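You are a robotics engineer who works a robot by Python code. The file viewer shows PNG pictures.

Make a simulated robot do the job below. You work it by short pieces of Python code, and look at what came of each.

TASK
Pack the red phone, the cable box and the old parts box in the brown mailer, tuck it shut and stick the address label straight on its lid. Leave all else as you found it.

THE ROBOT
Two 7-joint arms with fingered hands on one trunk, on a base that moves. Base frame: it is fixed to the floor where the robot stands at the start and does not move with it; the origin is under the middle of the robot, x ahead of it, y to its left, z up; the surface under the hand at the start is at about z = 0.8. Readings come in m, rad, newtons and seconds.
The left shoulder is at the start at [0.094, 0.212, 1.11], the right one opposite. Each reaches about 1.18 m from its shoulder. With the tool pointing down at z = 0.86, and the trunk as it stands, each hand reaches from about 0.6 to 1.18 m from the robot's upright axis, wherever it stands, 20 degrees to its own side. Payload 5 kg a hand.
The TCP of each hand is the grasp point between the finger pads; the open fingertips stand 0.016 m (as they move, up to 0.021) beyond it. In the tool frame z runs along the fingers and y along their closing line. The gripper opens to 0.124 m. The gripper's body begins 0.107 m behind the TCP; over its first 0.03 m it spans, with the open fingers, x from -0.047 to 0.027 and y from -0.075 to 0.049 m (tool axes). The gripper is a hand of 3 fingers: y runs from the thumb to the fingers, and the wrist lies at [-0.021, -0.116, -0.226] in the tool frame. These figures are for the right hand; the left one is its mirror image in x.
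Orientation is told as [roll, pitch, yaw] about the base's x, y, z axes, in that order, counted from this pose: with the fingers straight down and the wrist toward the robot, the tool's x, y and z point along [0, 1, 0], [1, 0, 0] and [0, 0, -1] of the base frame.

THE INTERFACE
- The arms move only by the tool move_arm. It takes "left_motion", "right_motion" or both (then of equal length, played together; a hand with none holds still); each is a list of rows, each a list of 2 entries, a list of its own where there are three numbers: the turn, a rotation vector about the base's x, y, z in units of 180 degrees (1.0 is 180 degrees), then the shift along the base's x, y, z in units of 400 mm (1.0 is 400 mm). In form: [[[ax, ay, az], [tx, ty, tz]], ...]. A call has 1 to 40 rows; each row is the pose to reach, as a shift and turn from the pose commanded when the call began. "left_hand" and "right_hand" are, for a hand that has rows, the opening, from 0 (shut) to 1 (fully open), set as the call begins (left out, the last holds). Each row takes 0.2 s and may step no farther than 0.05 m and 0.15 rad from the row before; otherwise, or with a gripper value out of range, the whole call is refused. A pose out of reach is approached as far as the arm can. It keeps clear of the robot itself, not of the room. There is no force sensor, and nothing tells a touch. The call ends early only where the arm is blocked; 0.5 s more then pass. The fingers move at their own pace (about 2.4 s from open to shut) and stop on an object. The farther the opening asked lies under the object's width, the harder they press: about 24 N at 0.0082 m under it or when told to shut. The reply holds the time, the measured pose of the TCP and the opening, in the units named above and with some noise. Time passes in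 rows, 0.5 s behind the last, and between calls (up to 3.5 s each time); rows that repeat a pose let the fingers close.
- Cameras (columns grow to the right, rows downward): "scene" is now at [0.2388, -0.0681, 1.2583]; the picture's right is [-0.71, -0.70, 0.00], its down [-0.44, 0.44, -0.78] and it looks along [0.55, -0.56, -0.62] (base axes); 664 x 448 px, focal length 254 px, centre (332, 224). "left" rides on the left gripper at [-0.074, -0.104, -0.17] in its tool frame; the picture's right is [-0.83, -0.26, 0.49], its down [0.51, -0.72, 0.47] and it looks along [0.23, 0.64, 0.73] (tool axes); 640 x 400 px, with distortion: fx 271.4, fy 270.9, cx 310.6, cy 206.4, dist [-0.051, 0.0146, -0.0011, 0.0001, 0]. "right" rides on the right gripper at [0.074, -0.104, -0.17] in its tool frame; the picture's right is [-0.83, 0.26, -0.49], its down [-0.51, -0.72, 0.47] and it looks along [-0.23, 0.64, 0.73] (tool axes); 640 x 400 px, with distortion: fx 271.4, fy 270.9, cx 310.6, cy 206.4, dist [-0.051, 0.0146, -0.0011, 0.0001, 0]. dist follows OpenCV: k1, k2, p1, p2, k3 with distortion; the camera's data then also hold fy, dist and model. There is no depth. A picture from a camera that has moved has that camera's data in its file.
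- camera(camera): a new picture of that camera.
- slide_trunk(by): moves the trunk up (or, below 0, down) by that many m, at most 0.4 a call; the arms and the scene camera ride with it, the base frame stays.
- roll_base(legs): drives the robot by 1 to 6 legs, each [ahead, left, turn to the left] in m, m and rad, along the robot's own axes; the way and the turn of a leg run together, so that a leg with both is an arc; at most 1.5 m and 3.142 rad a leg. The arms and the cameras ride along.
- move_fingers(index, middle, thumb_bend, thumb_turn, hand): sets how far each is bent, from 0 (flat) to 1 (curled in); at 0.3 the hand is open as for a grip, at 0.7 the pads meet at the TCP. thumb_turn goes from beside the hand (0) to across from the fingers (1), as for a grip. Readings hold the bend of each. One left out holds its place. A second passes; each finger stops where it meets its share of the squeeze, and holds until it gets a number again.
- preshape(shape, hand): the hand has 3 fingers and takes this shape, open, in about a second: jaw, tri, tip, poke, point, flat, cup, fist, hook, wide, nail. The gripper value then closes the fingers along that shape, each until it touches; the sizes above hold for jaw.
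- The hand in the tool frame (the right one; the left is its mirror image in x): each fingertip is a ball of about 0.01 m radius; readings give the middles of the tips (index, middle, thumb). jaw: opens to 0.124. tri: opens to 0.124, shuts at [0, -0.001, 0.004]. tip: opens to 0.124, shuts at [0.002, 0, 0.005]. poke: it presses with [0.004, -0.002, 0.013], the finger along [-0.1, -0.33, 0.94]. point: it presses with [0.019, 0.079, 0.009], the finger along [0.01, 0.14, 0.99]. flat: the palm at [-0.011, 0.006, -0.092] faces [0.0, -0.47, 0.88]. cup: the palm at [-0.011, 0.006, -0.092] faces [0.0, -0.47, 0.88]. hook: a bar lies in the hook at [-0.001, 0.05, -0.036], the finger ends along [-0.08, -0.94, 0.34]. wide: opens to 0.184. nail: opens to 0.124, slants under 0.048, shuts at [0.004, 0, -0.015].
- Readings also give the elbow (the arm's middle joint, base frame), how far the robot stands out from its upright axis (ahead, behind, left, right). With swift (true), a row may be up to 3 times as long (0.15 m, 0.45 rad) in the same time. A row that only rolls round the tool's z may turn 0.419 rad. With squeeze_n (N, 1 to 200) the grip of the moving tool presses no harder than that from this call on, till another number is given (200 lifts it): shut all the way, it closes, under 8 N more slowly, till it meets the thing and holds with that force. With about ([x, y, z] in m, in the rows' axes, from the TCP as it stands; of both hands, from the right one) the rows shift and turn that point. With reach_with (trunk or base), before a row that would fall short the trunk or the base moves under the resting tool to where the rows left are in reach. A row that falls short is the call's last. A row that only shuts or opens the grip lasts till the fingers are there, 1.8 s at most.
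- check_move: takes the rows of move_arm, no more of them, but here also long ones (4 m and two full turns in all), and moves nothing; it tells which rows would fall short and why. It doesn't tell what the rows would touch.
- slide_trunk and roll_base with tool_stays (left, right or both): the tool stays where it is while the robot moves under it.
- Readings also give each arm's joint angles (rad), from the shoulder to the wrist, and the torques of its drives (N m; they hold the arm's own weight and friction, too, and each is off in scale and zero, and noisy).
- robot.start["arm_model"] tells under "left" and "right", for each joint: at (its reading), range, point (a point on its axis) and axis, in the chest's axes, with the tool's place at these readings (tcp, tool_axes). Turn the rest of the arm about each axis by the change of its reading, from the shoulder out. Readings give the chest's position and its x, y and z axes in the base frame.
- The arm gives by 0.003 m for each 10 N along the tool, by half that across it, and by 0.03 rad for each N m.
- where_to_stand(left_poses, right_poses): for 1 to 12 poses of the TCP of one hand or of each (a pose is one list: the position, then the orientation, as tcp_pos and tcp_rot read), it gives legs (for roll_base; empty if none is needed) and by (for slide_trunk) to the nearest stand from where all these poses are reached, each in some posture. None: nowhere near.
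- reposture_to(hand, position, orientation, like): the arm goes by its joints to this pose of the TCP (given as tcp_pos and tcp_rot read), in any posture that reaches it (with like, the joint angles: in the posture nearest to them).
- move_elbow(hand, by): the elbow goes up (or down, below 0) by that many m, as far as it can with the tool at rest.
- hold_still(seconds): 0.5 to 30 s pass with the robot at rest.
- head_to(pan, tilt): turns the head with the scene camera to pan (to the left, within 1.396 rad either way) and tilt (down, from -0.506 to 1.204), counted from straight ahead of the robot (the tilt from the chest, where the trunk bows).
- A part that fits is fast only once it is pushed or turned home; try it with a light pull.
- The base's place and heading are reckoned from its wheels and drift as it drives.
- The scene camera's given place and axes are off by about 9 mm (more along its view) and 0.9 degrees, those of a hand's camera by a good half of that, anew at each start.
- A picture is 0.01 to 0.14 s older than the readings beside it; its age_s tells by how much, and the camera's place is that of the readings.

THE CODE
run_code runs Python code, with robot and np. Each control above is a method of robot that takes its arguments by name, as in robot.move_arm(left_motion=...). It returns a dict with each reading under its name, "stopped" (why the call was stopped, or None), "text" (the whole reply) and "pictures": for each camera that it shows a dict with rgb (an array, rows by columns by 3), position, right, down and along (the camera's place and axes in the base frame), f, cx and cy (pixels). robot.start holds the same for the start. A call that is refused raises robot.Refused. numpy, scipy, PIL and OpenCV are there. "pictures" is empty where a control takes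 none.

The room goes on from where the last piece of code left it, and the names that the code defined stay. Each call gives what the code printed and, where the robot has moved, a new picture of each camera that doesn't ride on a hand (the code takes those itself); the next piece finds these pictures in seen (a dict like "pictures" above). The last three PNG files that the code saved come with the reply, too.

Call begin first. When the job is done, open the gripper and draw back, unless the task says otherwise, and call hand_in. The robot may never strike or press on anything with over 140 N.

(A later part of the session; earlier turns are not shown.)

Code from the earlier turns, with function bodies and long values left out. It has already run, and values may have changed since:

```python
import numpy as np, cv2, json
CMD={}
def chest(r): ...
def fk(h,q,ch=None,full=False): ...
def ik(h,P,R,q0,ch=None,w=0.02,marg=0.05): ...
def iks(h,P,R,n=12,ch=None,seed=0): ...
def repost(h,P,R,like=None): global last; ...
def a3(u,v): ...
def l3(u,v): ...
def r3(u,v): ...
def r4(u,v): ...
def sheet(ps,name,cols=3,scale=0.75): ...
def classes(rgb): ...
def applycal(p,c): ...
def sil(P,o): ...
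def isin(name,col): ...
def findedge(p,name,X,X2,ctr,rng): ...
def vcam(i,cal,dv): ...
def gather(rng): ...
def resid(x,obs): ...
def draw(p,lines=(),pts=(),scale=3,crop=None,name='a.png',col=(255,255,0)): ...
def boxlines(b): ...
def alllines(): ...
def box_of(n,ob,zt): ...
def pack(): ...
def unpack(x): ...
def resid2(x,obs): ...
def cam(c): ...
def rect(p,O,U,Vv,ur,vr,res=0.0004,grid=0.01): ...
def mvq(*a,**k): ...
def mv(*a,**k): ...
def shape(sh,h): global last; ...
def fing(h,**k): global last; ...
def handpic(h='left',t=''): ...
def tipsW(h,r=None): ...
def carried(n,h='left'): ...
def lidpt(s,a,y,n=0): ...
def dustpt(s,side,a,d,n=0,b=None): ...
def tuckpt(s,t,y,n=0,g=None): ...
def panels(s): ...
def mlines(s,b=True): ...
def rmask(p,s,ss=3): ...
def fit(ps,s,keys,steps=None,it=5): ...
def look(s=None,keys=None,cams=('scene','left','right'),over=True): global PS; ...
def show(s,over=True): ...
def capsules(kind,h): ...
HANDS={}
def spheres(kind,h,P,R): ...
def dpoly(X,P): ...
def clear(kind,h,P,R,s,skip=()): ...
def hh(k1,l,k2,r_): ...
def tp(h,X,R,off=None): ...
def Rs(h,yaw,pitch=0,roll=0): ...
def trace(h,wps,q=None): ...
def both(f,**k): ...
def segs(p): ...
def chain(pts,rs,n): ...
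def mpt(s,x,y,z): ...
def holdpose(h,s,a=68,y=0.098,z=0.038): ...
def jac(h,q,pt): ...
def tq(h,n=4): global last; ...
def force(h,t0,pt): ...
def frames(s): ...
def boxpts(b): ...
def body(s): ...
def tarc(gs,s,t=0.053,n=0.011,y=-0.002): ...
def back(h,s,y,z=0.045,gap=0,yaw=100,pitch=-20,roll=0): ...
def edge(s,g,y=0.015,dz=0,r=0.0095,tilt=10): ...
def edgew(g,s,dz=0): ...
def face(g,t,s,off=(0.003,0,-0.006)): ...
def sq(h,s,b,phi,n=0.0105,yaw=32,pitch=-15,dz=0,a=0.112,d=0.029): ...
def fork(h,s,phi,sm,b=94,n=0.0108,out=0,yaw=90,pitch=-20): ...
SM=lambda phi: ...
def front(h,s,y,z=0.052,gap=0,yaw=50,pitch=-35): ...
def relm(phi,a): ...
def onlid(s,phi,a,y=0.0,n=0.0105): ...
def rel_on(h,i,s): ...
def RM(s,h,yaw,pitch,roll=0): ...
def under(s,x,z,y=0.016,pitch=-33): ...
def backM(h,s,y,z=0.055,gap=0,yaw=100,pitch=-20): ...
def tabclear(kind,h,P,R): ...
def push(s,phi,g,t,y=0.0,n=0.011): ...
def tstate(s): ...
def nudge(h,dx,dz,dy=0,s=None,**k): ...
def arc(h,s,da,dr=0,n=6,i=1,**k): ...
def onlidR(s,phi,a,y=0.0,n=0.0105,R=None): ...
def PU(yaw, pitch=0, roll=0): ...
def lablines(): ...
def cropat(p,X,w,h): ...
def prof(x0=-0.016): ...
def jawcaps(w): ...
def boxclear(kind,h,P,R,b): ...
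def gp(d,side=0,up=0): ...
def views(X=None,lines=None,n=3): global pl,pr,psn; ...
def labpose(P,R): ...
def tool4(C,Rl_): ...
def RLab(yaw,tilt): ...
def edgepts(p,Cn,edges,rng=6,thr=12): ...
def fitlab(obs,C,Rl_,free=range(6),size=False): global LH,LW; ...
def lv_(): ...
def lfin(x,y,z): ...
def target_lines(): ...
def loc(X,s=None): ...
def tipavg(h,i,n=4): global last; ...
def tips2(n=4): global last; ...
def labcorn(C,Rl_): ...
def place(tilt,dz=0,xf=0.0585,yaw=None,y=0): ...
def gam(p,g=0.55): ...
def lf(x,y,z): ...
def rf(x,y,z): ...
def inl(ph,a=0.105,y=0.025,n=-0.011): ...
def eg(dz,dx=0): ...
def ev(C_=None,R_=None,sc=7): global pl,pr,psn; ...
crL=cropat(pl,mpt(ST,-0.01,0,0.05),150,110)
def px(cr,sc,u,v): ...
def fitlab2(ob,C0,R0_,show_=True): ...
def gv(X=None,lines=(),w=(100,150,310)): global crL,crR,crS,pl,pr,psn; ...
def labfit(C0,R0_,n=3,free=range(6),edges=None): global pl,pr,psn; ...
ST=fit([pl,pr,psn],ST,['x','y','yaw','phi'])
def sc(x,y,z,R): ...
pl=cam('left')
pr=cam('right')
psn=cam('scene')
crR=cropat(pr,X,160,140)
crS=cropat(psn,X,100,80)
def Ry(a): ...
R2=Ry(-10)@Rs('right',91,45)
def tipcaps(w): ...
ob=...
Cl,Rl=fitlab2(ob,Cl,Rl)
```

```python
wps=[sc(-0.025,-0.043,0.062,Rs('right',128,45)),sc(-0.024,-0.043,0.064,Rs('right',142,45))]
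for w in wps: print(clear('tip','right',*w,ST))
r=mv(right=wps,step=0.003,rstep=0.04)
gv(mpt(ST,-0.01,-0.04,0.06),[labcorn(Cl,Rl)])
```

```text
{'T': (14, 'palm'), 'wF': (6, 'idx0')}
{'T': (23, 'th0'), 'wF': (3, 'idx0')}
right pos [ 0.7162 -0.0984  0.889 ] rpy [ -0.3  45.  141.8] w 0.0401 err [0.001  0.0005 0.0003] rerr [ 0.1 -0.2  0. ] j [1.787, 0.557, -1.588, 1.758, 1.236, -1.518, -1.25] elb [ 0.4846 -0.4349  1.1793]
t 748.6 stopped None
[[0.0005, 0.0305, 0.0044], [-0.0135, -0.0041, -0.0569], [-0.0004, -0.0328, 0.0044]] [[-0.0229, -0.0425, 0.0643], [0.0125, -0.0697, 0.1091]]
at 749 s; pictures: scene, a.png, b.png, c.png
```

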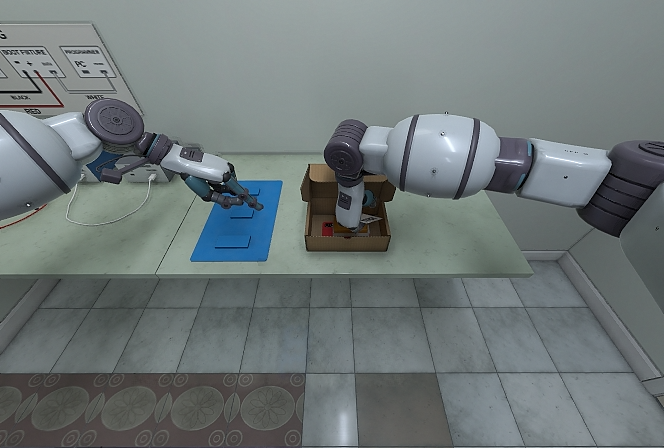

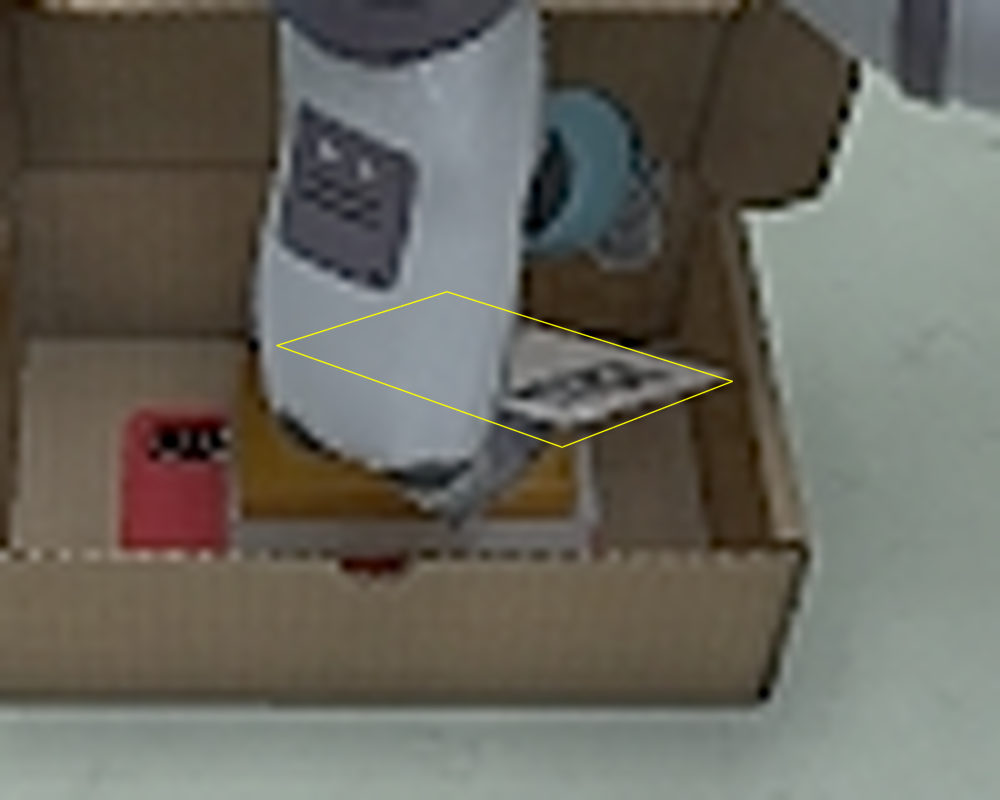

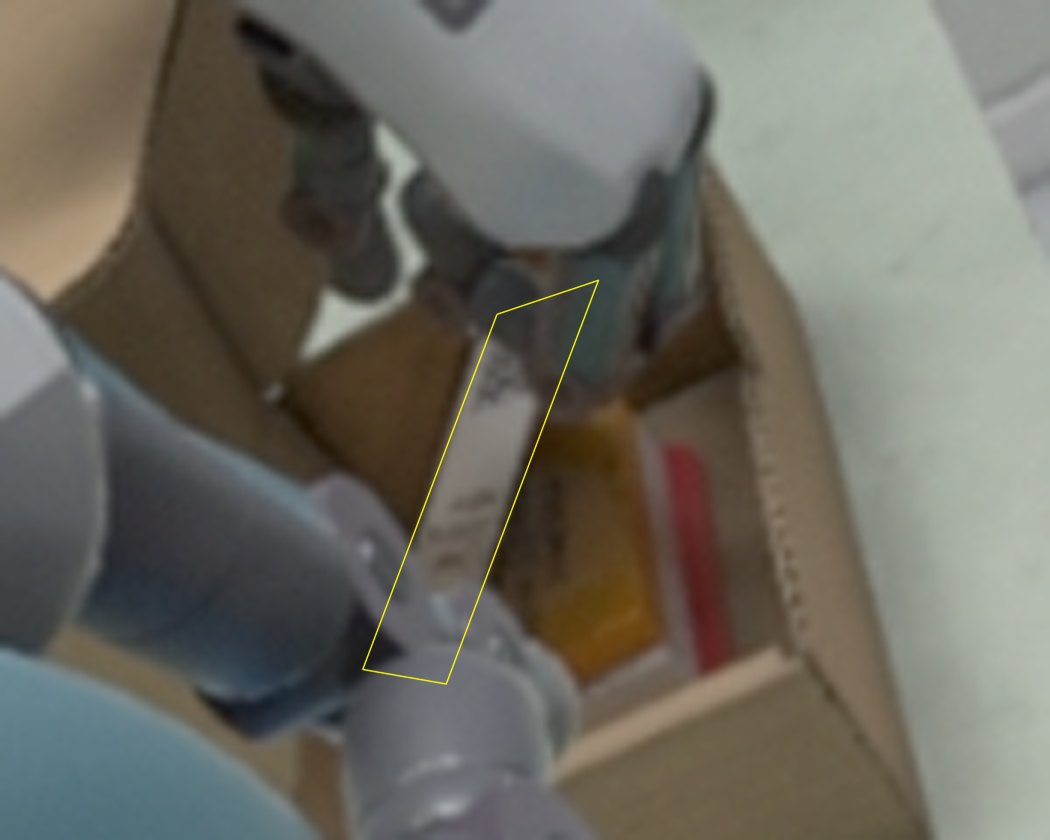

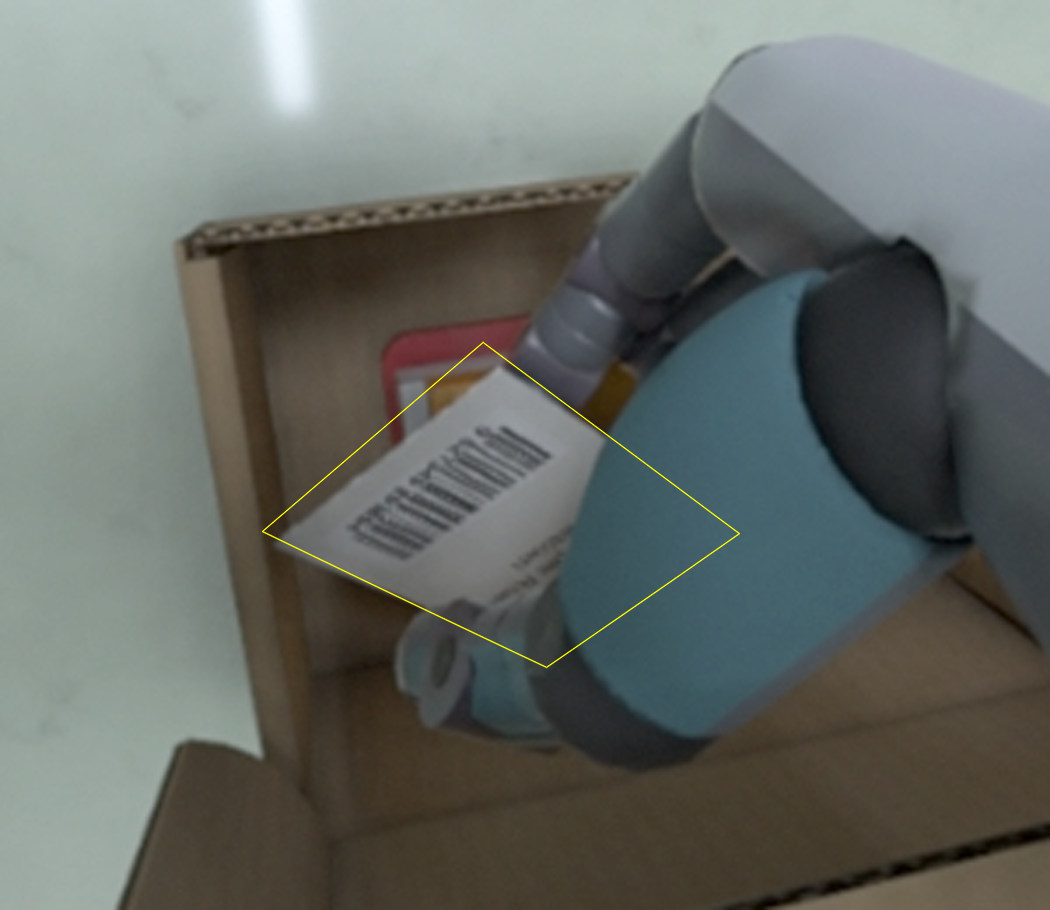

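```python
P0_,R0r=CMD['right']
r=mv(right=(P0_+R0r[:,1]*0.004+np.array([0,0,0.002]),R0r),rh=0.16,squeeze_n=6,step=0.002,hold=2)
gv(mpt(ST,-0.01,-0.04,0.06),[labcorn(Cl,Rl)])
```

```text
right pos [ 0.7135 -0.0969  0.8871] rpy [ -0.2  44.9 141.9] w 0.0207 err [ 0.0005  0.0003 -0.0007] rerr [ 0.2 -0.   0. ] j [1.785, 0.555, -1.59, 1.761, 1.234, -1.518, -1.244] elb [ 0.4832 -0.4334  1.1776]
t 749.8 stopped None
[[0.0021, 0.0187, 0.0059], [-0.0135, -0.0041, -0.0569], [-0.0005, -0.0211, 0.004]] [[-0.0193, -0.048, 0.0697], [0.0033, -0.0627, 0.0992]]
at 750 s; pictures: scene, a.png, b.png, c.png
```

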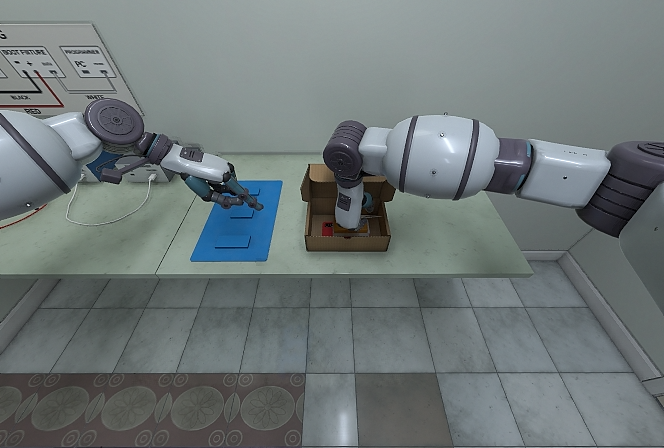

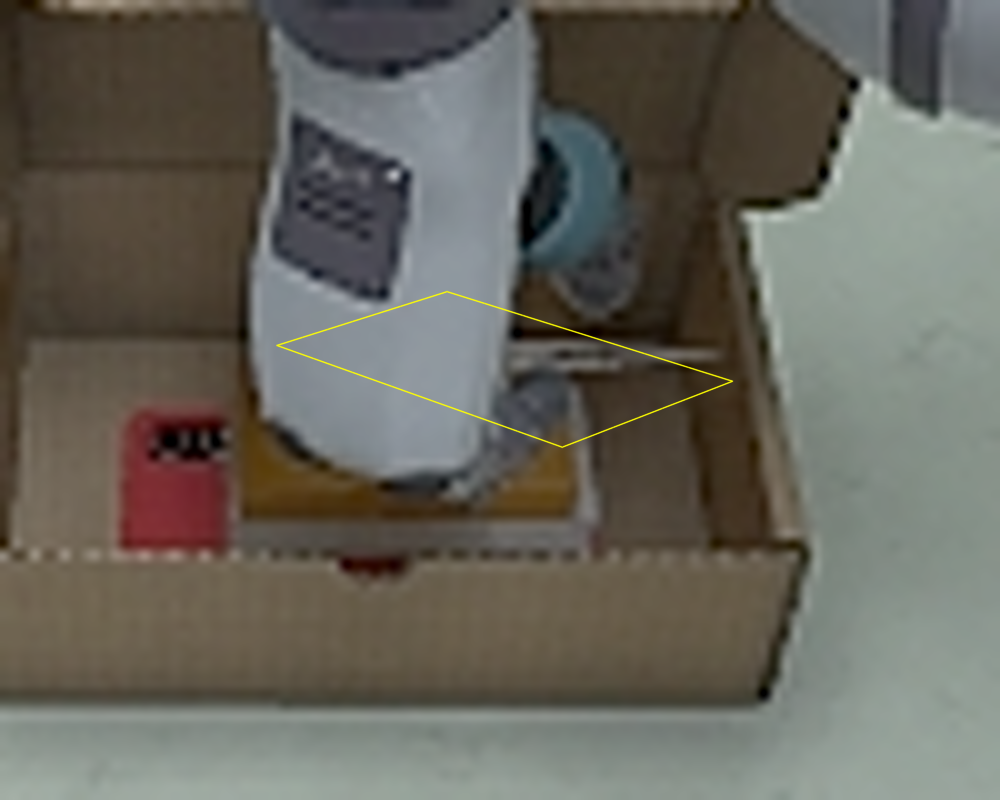

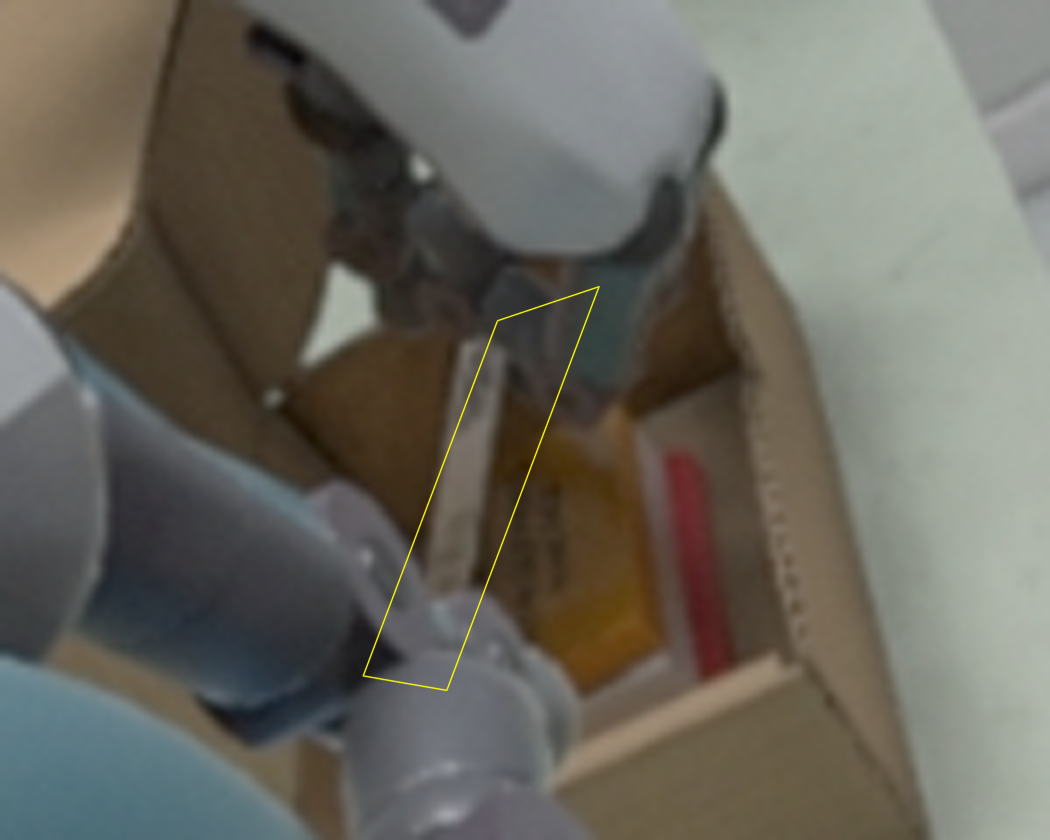

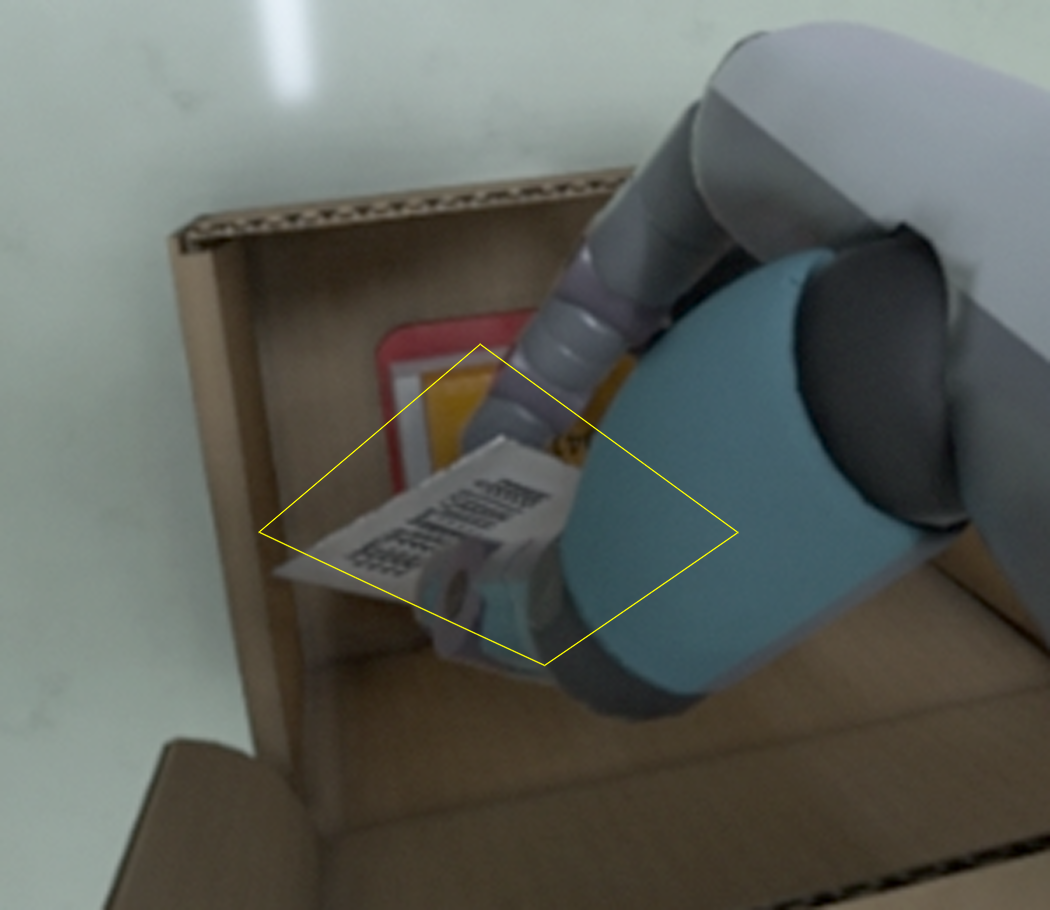

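```python
ob=[(pr,(3,),px(crR,3.5,502,435)),(pr,(0,),px(crR,3.5,272,572))]+[(pr,2,px(crR,3.5,*u)) for u in[(545,454),(578,469)]]+[(pr,3,px(crR,3.5,*u)) for u in [(400,494)]]+[(pr,0,px(crR,3.5,*u)) for u in [(350,590),(410,604)]]
ob+=[(pl,2,px(crL,7,*u)) for u in[(503,365),(470,580)]]+[(pl,0,px(crL,7,*u)) for u in [(461,350),(428,560)]]
ob+=[(psn,(3,),px(crS,10,555,370)),(psn,(0,),px(crS,10,728,355))]+[(psn,0,px(crS,10,*u)) for u in[(540,342)]]
Cl,Rl=fitlab2(ob,Cl,Rl)
print('tip in label',(tipsW('right')[0]-Cl)@Rl,'thumb',(tipsW('right')[2]-Cl)@Rl,'normal',Rl[:,2])
gv(mpt(ST,-0.01,-0.04,0.06),[labcorn(Cl,Rl)])
```

```text
res [ 0.  -0.1 -0.4  0.1 -0.  -0.1  0.4 -0.   0.2 -0.3  0.3  0.5  0.   0.3  0.1 -0.4 -0.2 -0.2]
[ 0.0235 -0.0402  0.0466] [51.4 29.6 30.7]
corners [[0.0112, -0.1075, 0.0583], [0.0747, -0.0292, 0.001], [0.0358, 0.0272, 0.0349], [-0.0278, -0.0511, 0.0922]]
tip in label [-0.0402  0.0263 -0.0112] thumb [-0.0523  0.017   0.0257] normal [0.6637 0.0139 0.7479]
[[0.0021, 0.0187, 0.0059], [-0.0135, -0.0041, -0.0569], [-0.0005, -0.0211, 0.004]] [[-0.0193, -0.048, 0.0697], [0.0033, -0.0627, 0.0992]]
at 750 s; pictures: a.png, b.png, c.png
```

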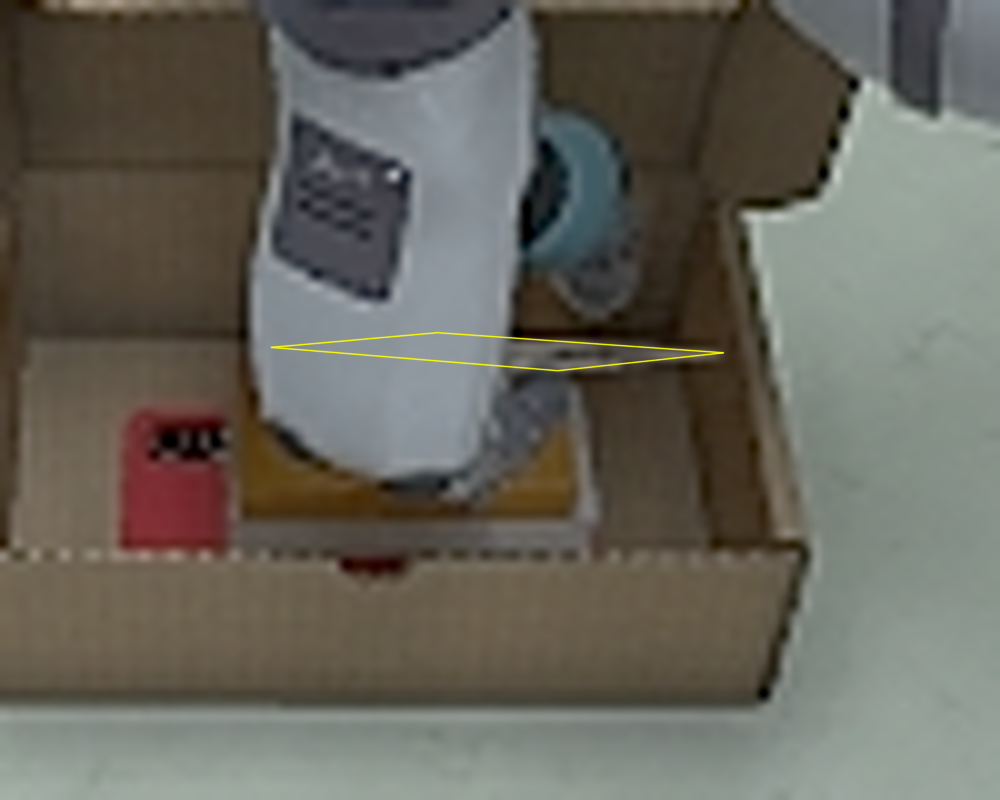

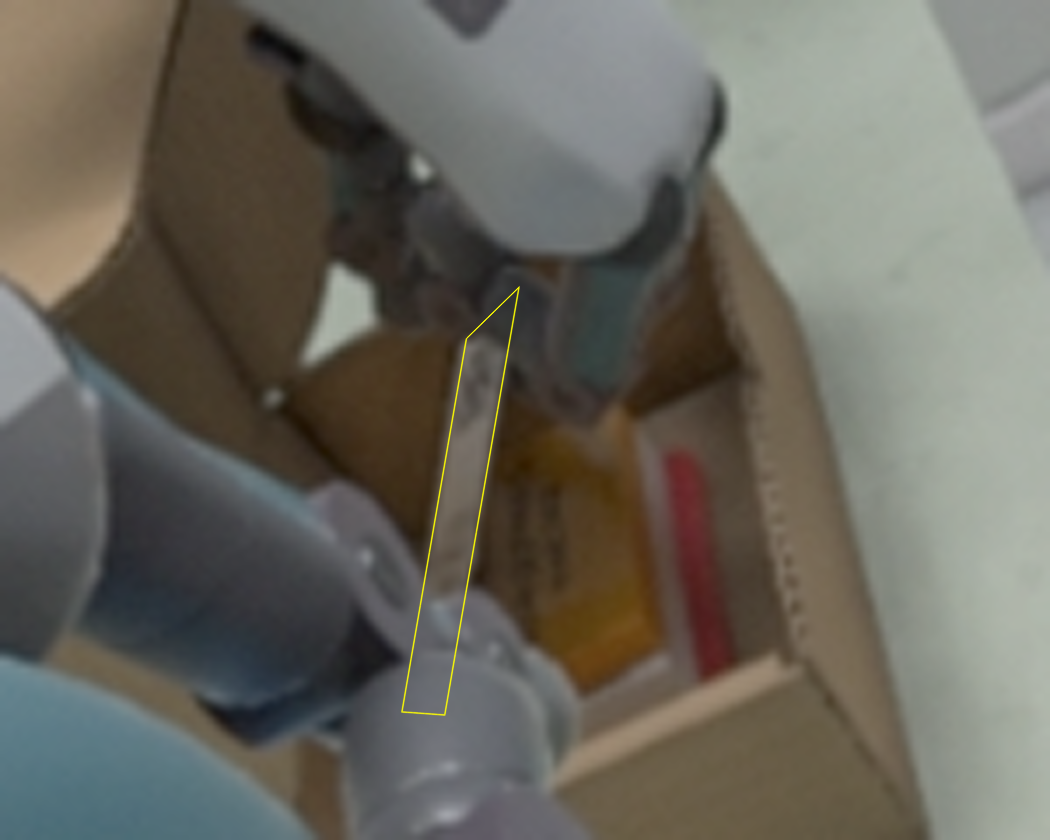

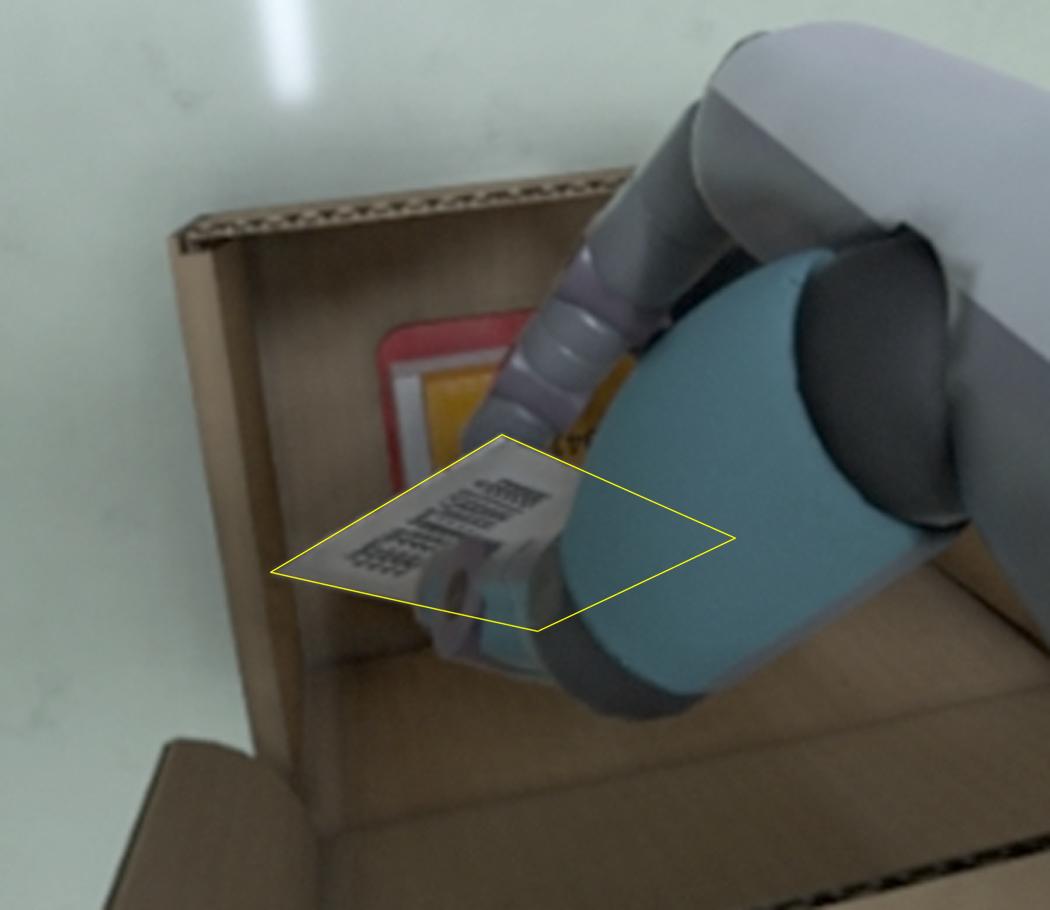

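```python
P0_,R0r=CMD['right']
X=P0_+R0r@np.array([0.002,0.019,0.0055])
R3=Rs('right',150,44)
X1=X+Rl[:,0]*0.007-Rl[:,1]*0.003
P1=X1-R3@np.array([0.002,0.019,0.0055])
HANDS['tip']=tipcaps(0.018); print(clear('tip','right',P1,R3,ST),clear('tip','right',P0_,R0r,ST))
r=mv(right=(P1,R3),step=0.002,rstep=0.03)
r=mv(right=(P1+R3[:,1]*0.004+np.array([0,0,0.002]),R3),rh=0.0,squeeze_n=7,step=0.002,hold=5)
gv(mpt(ST,-0.01,-0.04,0.06),[labcorn(Cl,Rl)])
```

```text
{'wF': (4, 'idx0')} {'wF': (5, 'idx0')}
right pos [ 0.7193 -0.094   0.8836] rpy [ -0.3  44.1 149.9] w 0.0207 err [ 0.0002 -0.0005  0.0007] rerr [ 0.1 -0.2  0.1] j [1.782, 0.565, -1.593, 1.763, 1.241, -1.489, -1.391] elb [ 0.4799 -0.4392  1.1769]
t 751.1 stopped None
right pos [ 0.7171 -0.0926  0.8818] rpy [ -0.3  44.1 149.9] w 0.0 err [ 0.0005 -0.0006 -0.0003] rerr [ 0.1 -0.2  0.1] j [1.78, 0.562, -1.593, 1.766, 1.239, -1.491, -1.384] elb [ 0.4797 -0.4375  1.1729]
t 753.0 stopped None
[[0.0025, 0.0095, 0.005], [-0.013, -0.0038, -0.0642], [0.0004, -0.007, 0.0033]] [[-0.0115, -0.0482, 0.0716], [-0.0012, -0.0519, 0.0843]]
at 753 s; pictures: scene, a.png, b.png, c.png
```

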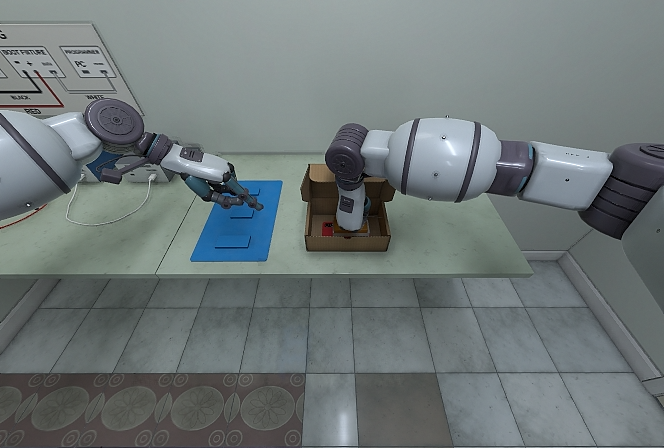

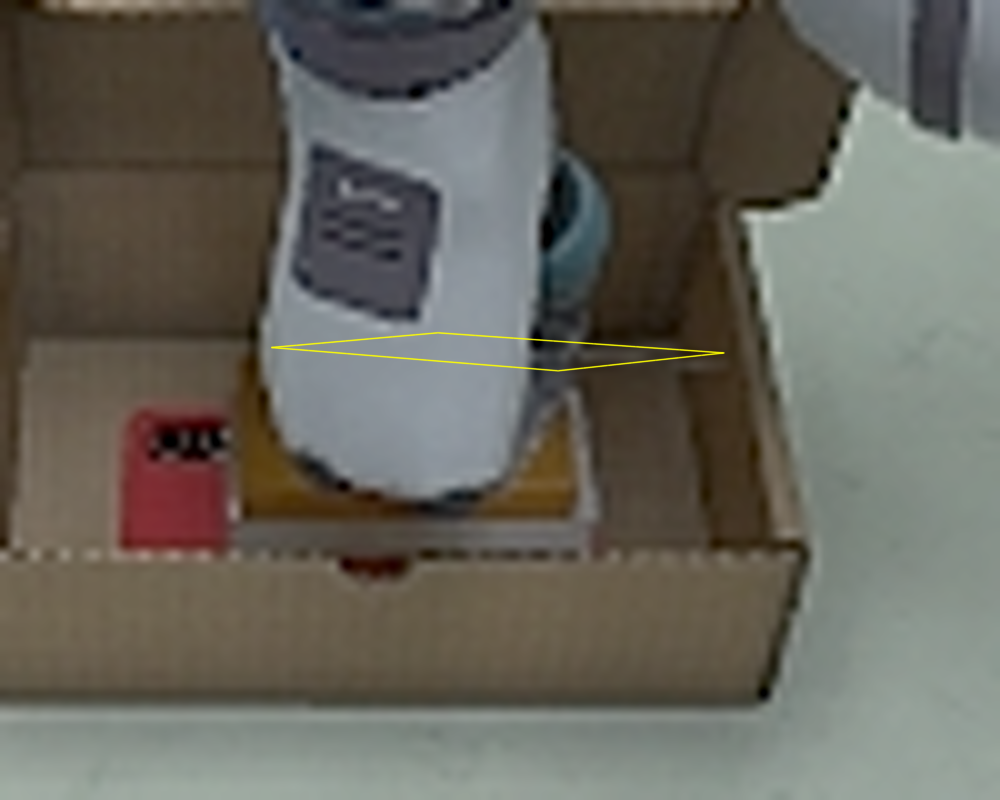

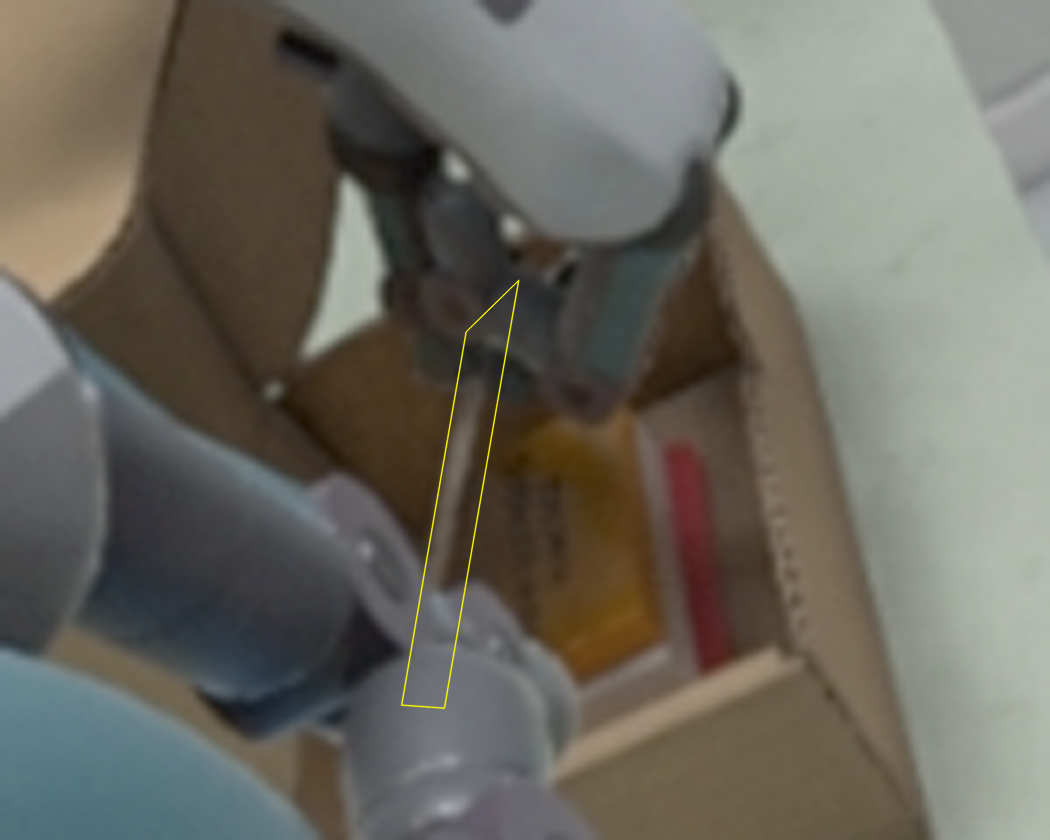

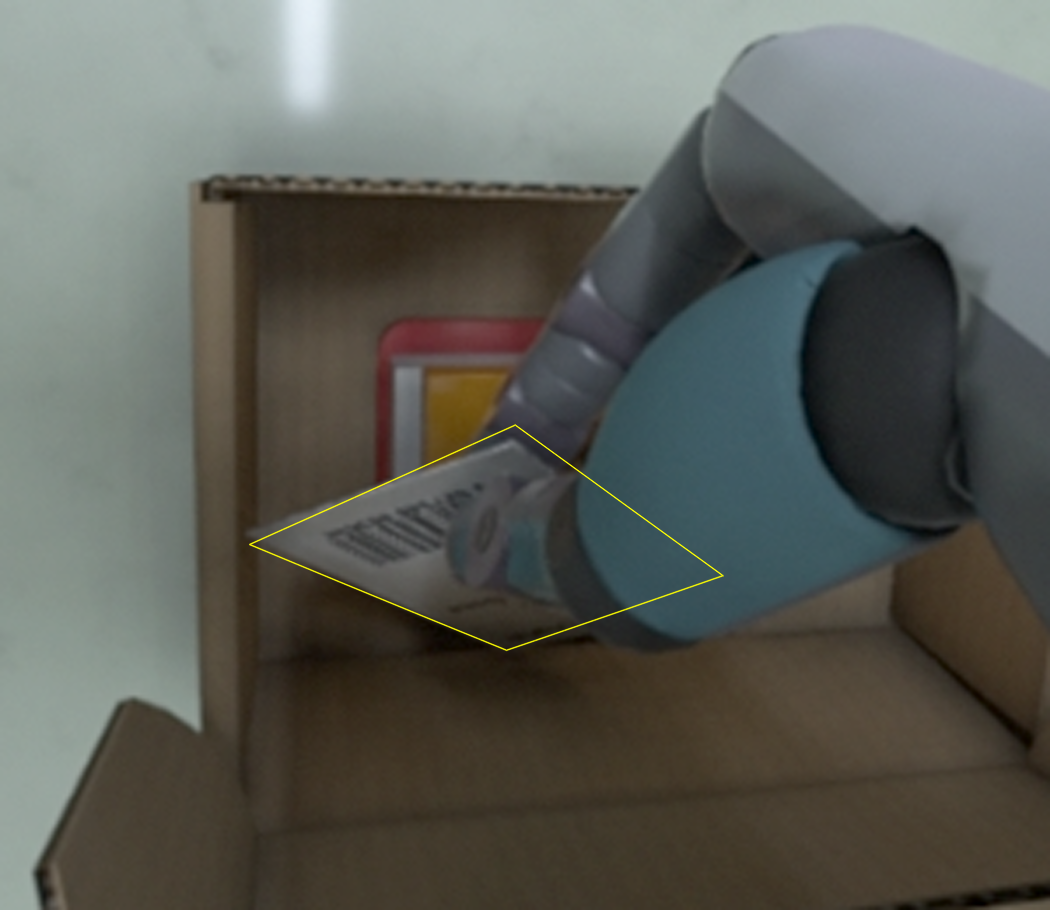

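```python
P0_,R0r=CMD['right']
r=mv(right=(P0_+np.array([-0.025,0.008,0.027]),R0r),step=0.004)
gv(mpt(ST,-0.02,-0.04,0.08),[labcorn(Cl+np.array([-0.025,0.008,0.027]),Rl)])
```

```text
right pos [ 0.6921 -0.0826  0.908 ] rpy [ -0.3  44.1 149.9] w 0.0 err [ 0.0005  0.0015 -0.0011] rerr [ 0.1 -0.2  0.1] j [1.812, 0.572, -1.59, 1.847, 1.265, -1.525, -1.323] elb [ 0.4841 -0.4405  1.1904]
t 755.5 stopped None
[[0.0025, 0.0095, 0.005], [-0.0129, -0.0032, -0.0712], [0.0004, -0.007, 0.0033]] [[-0.0363, -0.038, 0.0978], [-0.0261, -0.0416, 0.1105]]
at 755 s; pictures: scene, a.png, b.png, c.png
```

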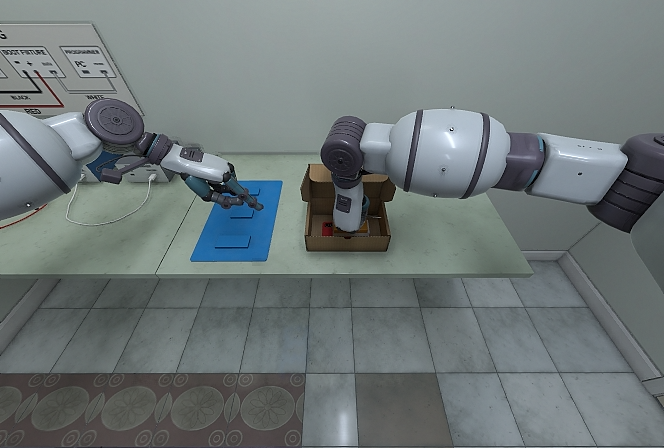

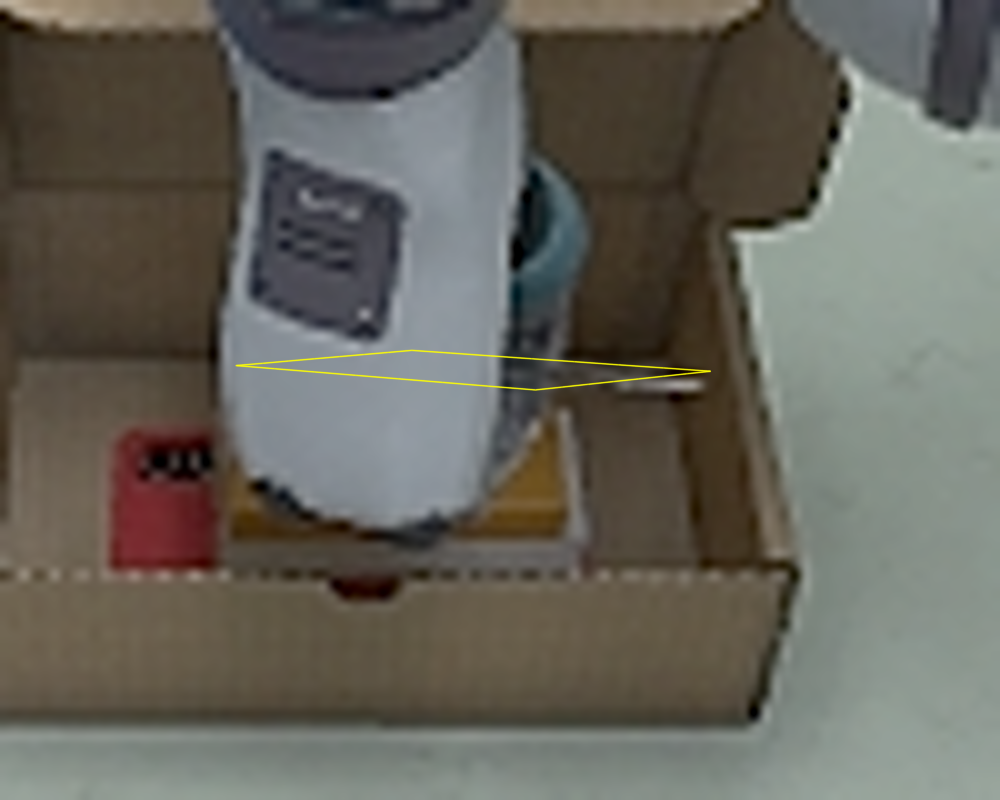

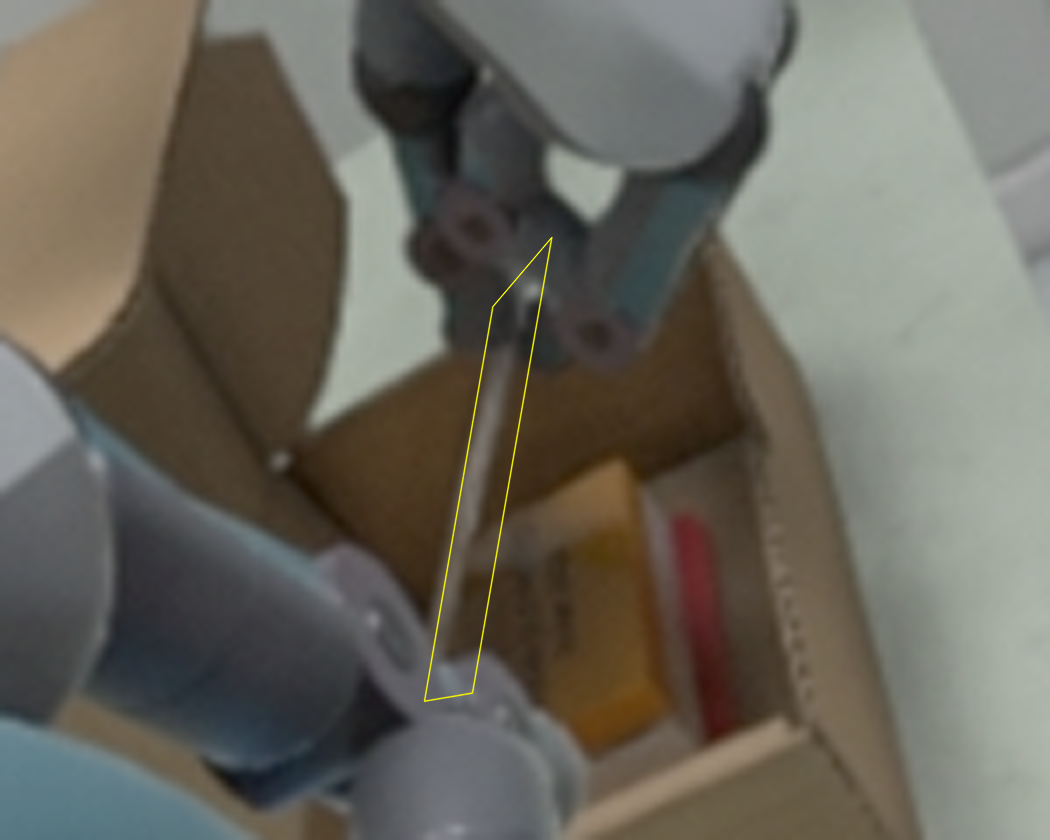

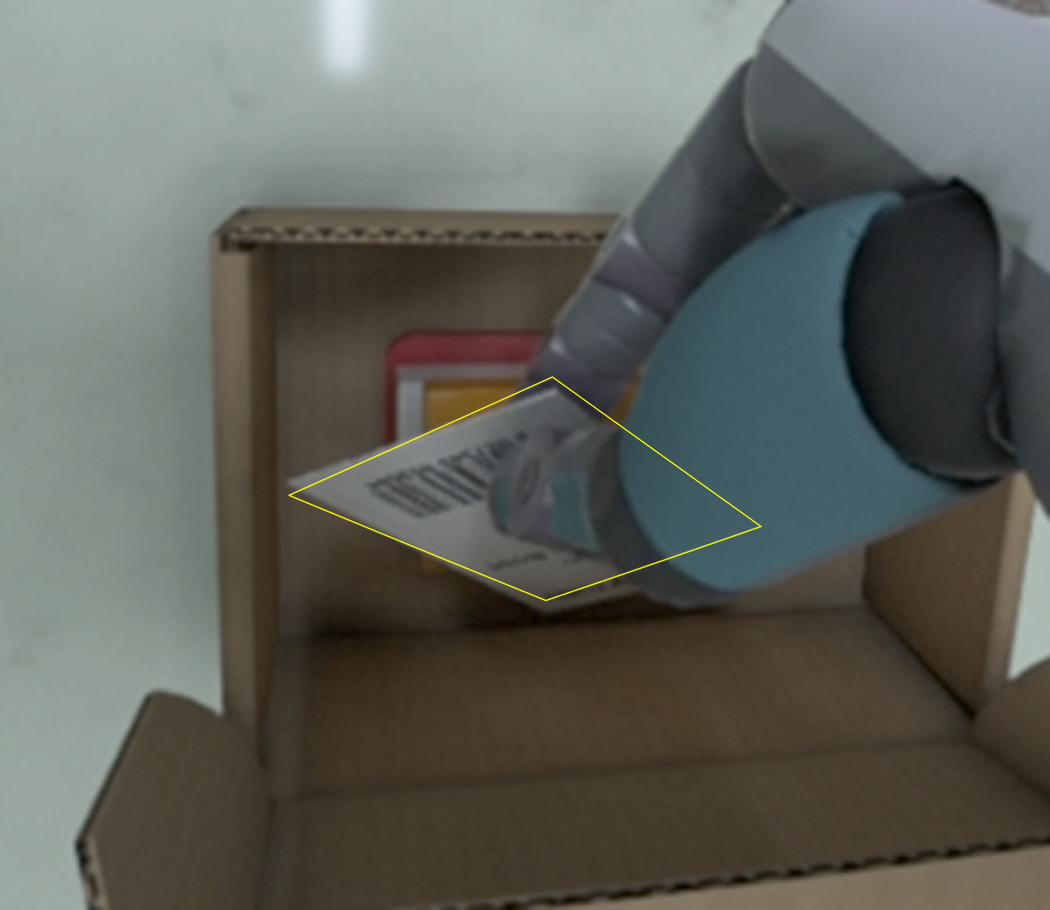

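```python
P0_,R0r=CMD['right']
HANDS['tip']=tipcaps(0.0)
d=np.array([-0.035,0.0,0.058]); print(clear('tip','right',P0_+d,R0r,ST))
r=mv(right=(P0_+d,R0r),step=0.006)
Cl=Cl+np.array([-0.025,0.008,0.027])+d
gv(Cl,[labcorn(Cl,Rl)])
```

```text
{}
right pos [ 0.656  -0.0834  0.9668] rpy [ -0.3  43.9 149.8] w 0.0 err [-0.0006  0.0006 -0.0003] rerr [ 0.2 -0.1  0.1] j [1.862, 0.602, -1.538, 1.965, 1.33, -1.607, -1.253] elb [ 0.4764 -0.4513  1.212 ]
t 758.3 stopped None
[[0.0025, 0.0095, 0.005], [-0.0129, -0.0032, -0.0712], [-0.0005, -0.0068, 0.004]] [[-0.0725, -0.0385, 0.1566], [-0.0615, -0.0416, 0.1686]]
at 758 s; pictures: scene, a.png, b.png, c.png
```

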